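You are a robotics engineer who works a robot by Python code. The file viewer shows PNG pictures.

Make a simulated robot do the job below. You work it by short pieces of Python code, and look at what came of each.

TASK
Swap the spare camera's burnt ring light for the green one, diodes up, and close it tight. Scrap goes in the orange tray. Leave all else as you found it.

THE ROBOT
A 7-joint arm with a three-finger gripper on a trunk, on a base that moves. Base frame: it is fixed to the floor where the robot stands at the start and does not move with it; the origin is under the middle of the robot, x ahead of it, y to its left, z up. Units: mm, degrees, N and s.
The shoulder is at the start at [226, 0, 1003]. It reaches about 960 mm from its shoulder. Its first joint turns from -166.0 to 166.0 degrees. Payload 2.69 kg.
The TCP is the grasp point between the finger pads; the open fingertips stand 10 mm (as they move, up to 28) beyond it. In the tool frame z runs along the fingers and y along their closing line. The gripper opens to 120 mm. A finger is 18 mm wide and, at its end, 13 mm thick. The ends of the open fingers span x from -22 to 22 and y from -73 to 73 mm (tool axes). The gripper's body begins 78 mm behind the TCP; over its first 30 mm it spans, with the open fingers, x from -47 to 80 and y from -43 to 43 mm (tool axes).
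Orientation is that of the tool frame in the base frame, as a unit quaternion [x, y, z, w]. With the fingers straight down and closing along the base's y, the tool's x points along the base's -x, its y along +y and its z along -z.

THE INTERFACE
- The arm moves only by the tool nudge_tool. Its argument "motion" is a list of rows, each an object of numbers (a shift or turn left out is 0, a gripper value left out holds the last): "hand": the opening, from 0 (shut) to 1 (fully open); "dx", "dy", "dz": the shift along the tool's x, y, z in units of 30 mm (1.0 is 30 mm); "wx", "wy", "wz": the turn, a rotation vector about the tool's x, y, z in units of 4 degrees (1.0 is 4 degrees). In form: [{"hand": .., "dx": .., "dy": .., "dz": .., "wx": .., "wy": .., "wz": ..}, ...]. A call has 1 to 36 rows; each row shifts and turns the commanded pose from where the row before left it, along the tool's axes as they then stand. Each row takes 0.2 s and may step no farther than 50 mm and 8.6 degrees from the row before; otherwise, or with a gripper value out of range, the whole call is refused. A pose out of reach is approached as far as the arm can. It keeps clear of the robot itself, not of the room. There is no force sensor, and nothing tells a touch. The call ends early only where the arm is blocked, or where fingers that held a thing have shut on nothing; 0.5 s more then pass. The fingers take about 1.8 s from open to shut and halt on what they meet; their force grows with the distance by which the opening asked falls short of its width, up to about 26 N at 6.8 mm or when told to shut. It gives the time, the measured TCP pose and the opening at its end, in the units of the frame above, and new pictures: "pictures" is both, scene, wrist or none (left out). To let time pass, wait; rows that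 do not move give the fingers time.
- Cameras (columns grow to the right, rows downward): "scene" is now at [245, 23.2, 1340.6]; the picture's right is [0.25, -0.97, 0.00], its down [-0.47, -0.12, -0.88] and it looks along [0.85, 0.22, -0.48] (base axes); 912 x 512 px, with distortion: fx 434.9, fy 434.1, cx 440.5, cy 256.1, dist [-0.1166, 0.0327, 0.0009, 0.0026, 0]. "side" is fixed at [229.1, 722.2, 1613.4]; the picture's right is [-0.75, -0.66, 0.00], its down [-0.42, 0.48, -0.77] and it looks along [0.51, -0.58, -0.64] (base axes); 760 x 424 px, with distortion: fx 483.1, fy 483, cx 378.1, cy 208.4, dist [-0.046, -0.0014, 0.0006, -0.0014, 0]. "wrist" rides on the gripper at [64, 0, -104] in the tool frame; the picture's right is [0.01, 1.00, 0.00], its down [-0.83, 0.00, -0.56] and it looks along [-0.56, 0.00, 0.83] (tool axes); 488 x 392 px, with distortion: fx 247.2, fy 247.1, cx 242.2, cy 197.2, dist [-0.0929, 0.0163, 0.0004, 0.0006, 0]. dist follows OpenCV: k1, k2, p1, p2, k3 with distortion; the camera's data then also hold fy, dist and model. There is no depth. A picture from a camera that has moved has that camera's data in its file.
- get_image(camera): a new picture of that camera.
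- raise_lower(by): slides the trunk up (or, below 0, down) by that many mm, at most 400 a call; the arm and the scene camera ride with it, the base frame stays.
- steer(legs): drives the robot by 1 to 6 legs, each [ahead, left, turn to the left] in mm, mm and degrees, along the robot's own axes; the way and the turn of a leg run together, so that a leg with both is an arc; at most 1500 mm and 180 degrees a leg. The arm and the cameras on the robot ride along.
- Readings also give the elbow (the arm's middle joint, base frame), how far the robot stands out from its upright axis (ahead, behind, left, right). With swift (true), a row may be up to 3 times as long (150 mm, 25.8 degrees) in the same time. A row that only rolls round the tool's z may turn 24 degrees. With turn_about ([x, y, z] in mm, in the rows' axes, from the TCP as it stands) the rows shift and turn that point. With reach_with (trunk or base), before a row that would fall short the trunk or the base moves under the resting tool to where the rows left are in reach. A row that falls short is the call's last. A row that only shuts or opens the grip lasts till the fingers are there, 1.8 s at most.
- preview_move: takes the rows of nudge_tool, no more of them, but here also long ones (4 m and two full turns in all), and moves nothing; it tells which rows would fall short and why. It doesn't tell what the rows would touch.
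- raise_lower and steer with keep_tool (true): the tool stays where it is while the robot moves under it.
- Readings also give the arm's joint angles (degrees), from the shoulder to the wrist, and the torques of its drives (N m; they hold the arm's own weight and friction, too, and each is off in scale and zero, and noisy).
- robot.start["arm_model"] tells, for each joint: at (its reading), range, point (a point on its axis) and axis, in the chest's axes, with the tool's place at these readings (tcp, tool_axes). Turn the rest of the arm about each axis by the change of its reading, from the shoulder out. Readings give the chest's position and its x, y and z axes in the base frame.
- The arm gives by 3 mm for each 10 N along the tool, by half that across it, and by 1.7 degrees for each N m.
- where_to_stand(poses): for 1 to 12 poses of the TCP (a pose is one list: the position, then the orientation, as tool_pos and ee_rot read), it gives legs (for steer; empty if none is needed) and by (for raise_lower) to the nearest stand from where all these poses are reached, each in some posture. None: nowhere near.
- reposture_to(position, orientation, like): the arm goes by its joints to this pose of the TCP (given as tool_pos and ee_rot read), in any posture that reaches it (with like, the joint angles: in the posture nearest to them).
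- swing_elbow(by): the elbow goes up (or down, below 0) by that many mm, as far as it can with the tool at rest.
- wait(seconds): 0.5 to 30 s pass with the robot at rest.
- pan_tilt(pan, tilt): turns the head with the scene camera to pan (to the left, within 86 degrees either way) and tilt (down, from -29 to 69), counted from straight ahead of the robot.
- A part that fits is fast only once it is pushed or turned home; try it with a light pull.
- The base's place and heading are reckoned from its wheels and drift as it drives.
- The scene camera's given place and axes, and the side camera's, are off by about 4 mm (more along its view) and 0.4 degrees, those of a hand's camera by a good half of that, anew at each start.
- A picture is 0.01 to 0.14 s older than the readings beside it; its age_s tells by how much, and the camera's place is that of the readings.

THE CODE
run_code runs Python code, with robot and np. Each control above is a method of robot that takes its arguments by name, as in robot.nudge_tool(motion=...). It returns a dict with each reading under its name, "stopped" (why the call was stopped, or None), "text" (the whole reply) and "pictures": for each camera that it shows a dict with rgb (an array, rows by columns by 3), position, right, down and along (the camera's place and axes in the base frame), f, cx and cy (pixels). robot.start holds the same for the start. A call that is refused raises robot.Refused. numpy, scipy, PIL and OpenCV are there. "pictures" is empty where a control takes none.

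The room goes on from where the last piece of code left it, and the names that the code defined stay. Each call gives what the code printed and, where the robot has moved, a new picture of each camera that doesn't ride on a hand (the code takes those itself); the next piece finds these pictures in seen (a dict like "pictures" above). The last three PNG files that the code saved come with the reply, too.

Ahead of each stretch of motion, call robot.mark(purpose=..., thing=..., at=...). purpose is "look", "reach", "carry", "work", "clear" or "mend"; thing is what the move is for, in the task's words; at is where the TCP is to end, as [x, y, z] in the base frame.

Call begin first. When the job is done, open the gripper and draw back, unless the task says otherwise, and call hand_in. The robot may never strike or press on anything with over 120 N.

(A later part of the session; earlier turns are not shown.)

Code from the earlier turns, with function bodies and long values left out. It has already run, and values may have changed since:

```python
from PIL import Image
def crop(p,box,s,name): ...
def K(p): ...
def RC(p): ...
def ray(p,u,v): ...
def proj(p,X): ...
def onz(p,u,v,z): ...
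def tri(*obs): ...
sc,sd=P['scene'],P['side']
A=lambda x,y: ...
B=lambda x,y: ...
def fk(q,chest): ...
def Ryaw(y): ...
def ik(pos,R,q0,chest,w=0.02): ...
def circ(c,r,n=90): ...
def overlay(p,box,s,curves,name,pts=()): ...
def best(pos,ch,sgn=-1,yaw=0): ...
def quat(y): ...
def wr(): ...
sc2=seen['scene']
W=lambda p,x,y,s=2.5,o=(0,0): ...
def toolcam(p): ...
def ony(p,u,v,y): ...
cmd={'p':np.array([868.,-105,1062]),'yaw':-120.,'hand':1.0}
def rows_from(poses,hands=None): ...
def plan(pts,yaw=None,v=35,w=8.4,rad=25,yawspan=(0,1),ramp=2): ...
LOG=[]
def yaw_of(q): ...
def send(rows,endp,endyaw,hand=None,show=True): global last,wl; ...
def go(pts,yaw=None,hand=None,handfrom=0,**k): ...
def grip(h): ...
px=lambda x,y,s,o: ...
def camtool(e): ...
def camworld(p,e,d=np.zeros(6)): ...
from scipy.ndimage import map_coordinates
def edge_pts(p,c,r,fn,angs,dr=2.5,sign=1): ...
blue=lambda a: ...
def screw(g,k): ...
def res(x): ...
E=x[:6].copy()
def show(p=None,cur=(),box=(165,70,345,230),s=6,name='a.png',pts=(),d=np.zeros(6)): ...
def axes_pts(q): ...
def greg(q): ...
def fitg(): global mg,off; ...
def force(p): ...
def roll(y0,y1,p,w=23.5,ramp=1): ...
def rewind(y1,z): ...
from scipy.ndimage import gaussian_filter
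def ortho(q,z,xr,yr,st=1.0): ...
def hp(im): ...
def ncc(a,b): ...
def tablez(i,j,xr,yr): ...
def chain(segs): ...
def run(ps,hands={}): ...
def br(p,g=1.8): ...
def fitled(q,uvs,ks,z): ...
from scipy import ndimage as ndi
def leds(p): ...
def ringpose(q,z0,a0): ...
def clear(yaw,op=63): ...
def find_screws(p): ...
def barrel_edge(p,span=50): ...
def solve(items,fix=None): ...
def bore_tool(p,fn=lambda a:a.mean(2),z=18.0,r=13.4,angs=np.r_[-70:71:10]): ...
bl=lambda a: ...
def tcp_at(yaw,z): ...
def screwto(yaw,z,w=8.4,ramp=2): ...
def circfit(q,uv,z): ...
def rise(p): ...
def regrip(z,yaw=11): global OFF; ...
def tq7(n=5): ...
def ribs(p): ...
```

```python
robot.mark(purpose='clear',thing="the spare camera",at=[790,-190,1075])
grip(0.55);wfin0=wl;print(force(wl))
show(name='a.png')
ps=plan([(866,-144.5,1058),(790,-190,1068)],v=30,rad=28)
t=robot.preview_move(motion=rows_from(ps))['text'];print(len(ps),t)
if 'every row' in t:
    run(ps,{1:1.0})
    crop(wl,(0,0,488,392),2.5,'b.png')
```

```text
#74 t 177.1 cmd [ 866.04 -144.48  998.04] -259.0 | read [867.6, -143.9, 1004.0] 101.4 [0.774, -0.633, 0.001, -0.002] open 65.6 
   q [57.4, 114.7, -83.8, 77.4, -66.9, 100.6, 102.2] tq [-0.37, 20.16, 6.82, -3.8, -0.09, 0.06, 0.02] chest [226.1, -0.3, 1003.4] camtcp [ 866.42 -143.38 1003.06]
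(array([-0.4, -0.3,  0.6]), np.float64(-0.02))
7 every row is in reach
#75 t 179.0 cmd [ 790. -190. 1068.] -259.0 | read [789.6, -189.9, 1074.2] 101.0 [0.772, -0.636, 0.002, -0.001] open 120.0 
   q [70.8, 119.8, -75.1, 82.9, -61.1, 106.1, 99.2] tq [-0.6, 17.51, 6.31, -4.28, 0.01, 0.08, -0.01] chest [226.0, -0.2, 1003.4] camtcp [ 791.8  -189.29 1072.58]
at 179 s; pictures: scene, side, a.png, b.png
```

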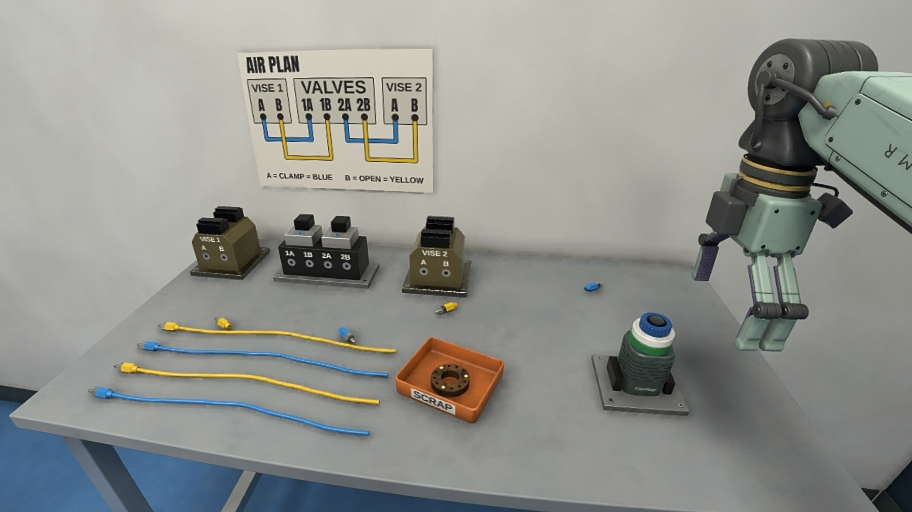

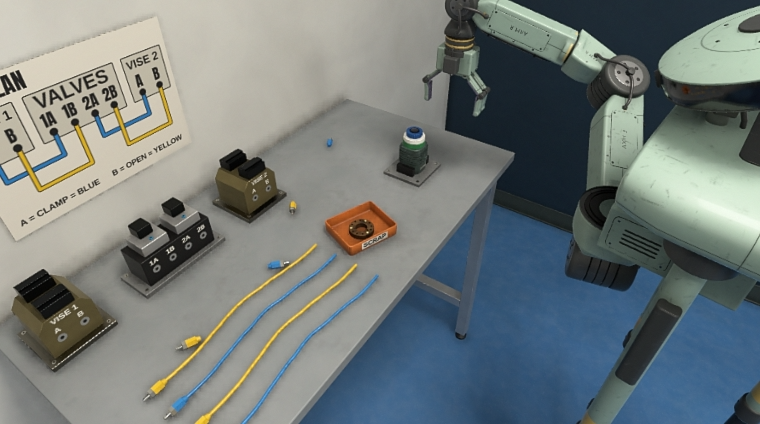

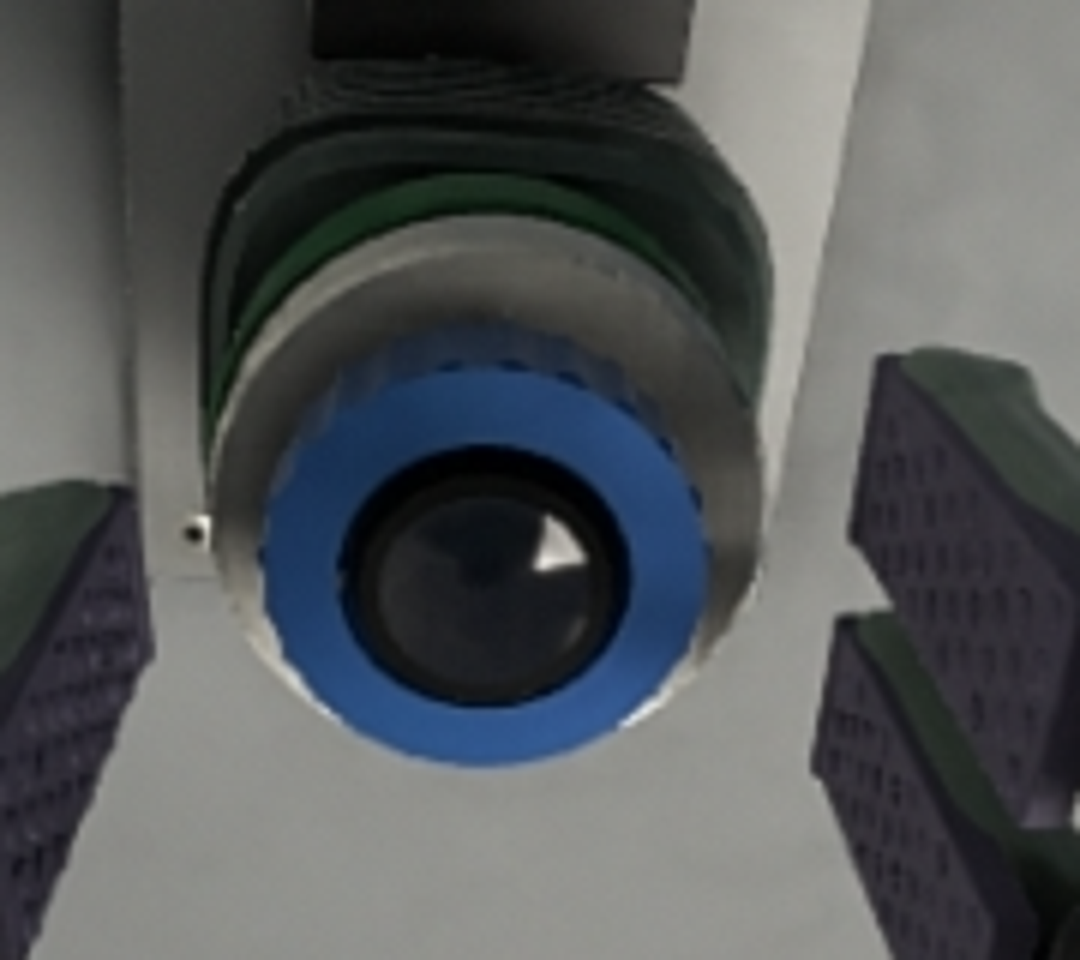

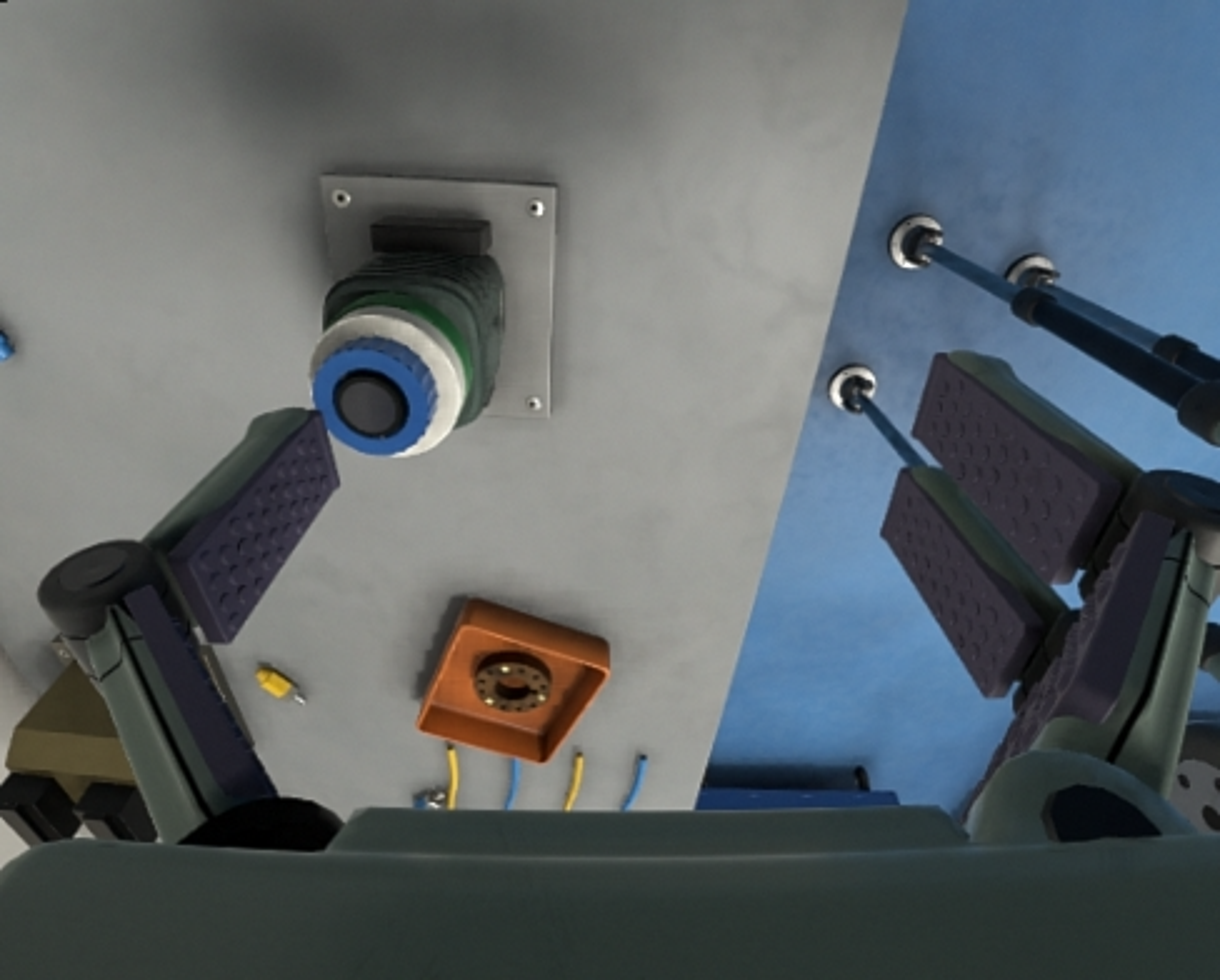

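```python
box=(620,302,690,372)
ims=[np.array(Image.fromarray(p['rgb']).crop(box).resize((700,700),Image.BICUBIC)) for p in (sc2,seen['scene'])]
Image.fromarray(np.hstack(ims)).save('a.png')
def bc(p,box):
    a=p['rgb'][box[1]:box[3],box[0]:box[2]].astype(float);w=np.clip((a[...,2]-a[...,0])/(a.sum(2)+20)-.08,0,.15);return np.array(ndi.center_of_mass(w))
print('nut centroid, side cam',bc(sd,(395,120,435,150)),bc(seen['side'],(395,120,435,150)),'scene',bc(sc2,box),bc(seen['scene'],box))
d=np.abs(seen['side']['rgb'].astype(int)-sd['rgb'].astype(int)).max(2);Image.fromarray(np.clip(d*4,0,255).astype(np.uint8)).resize((1140,636)).save('b.png')
```

```text
nut centroid, side cam [12.89 18.98] [12.89 18.9 ] scene [23.46 35.  ] [23.53 34.88]
at 179 s; pictures: a.png, b.png
```

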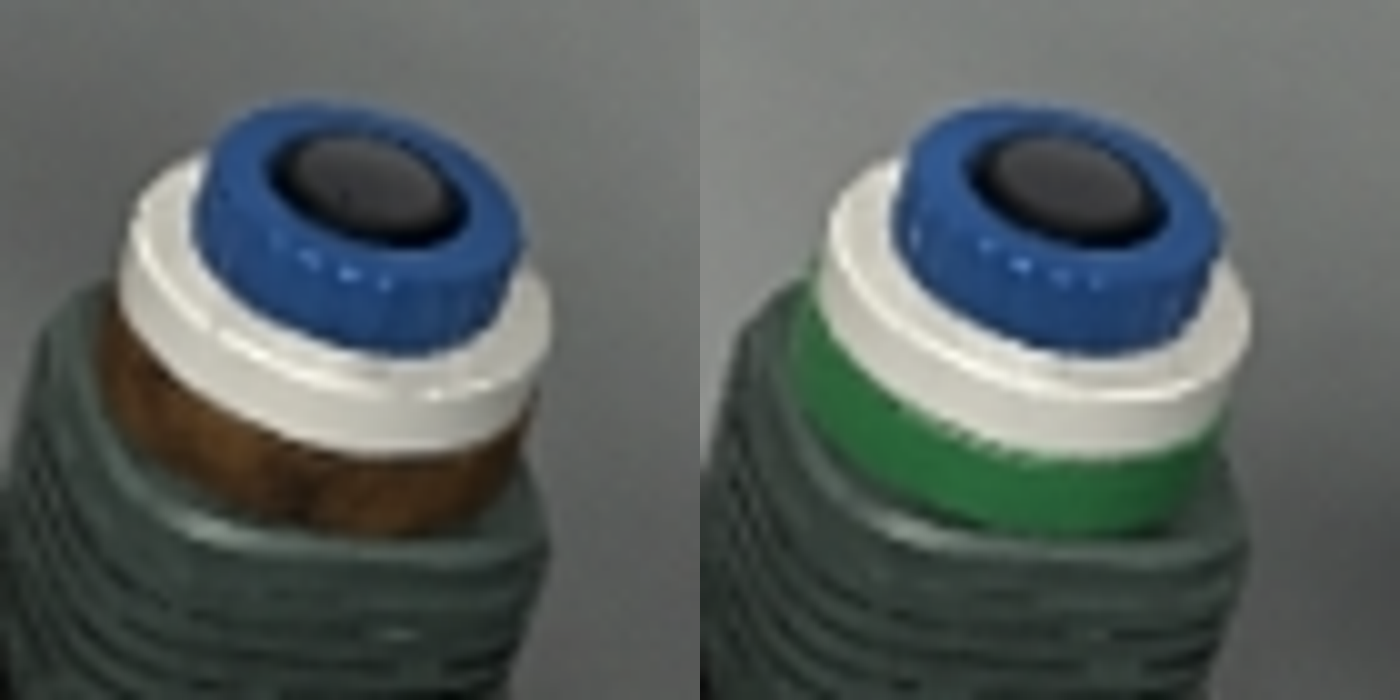

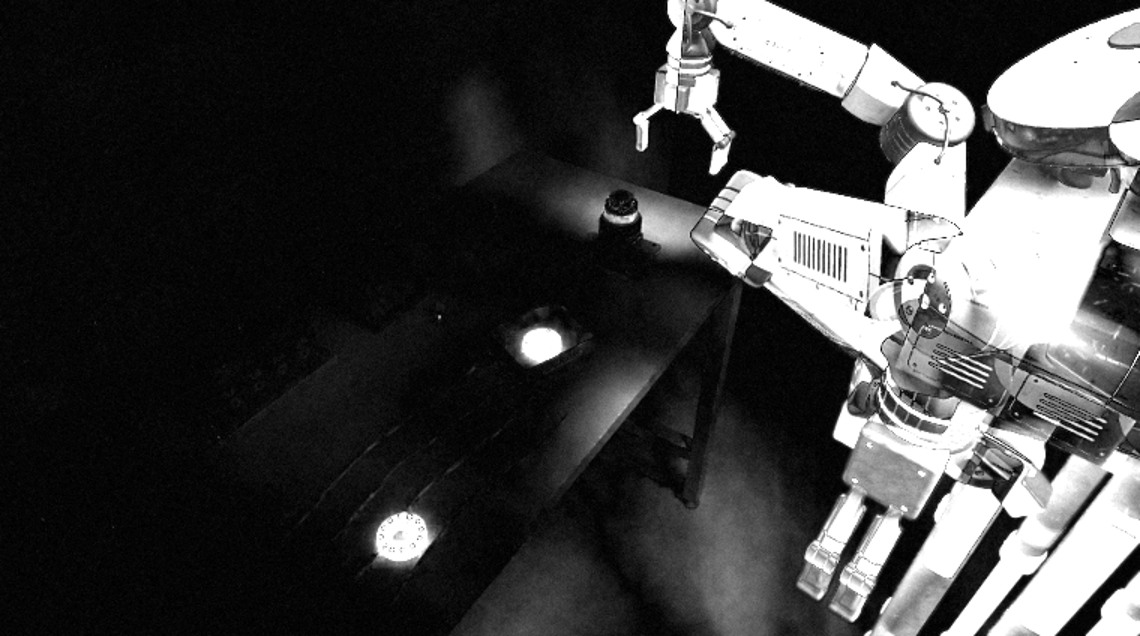

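Request:
hand_in()

```text
Handed in.
```

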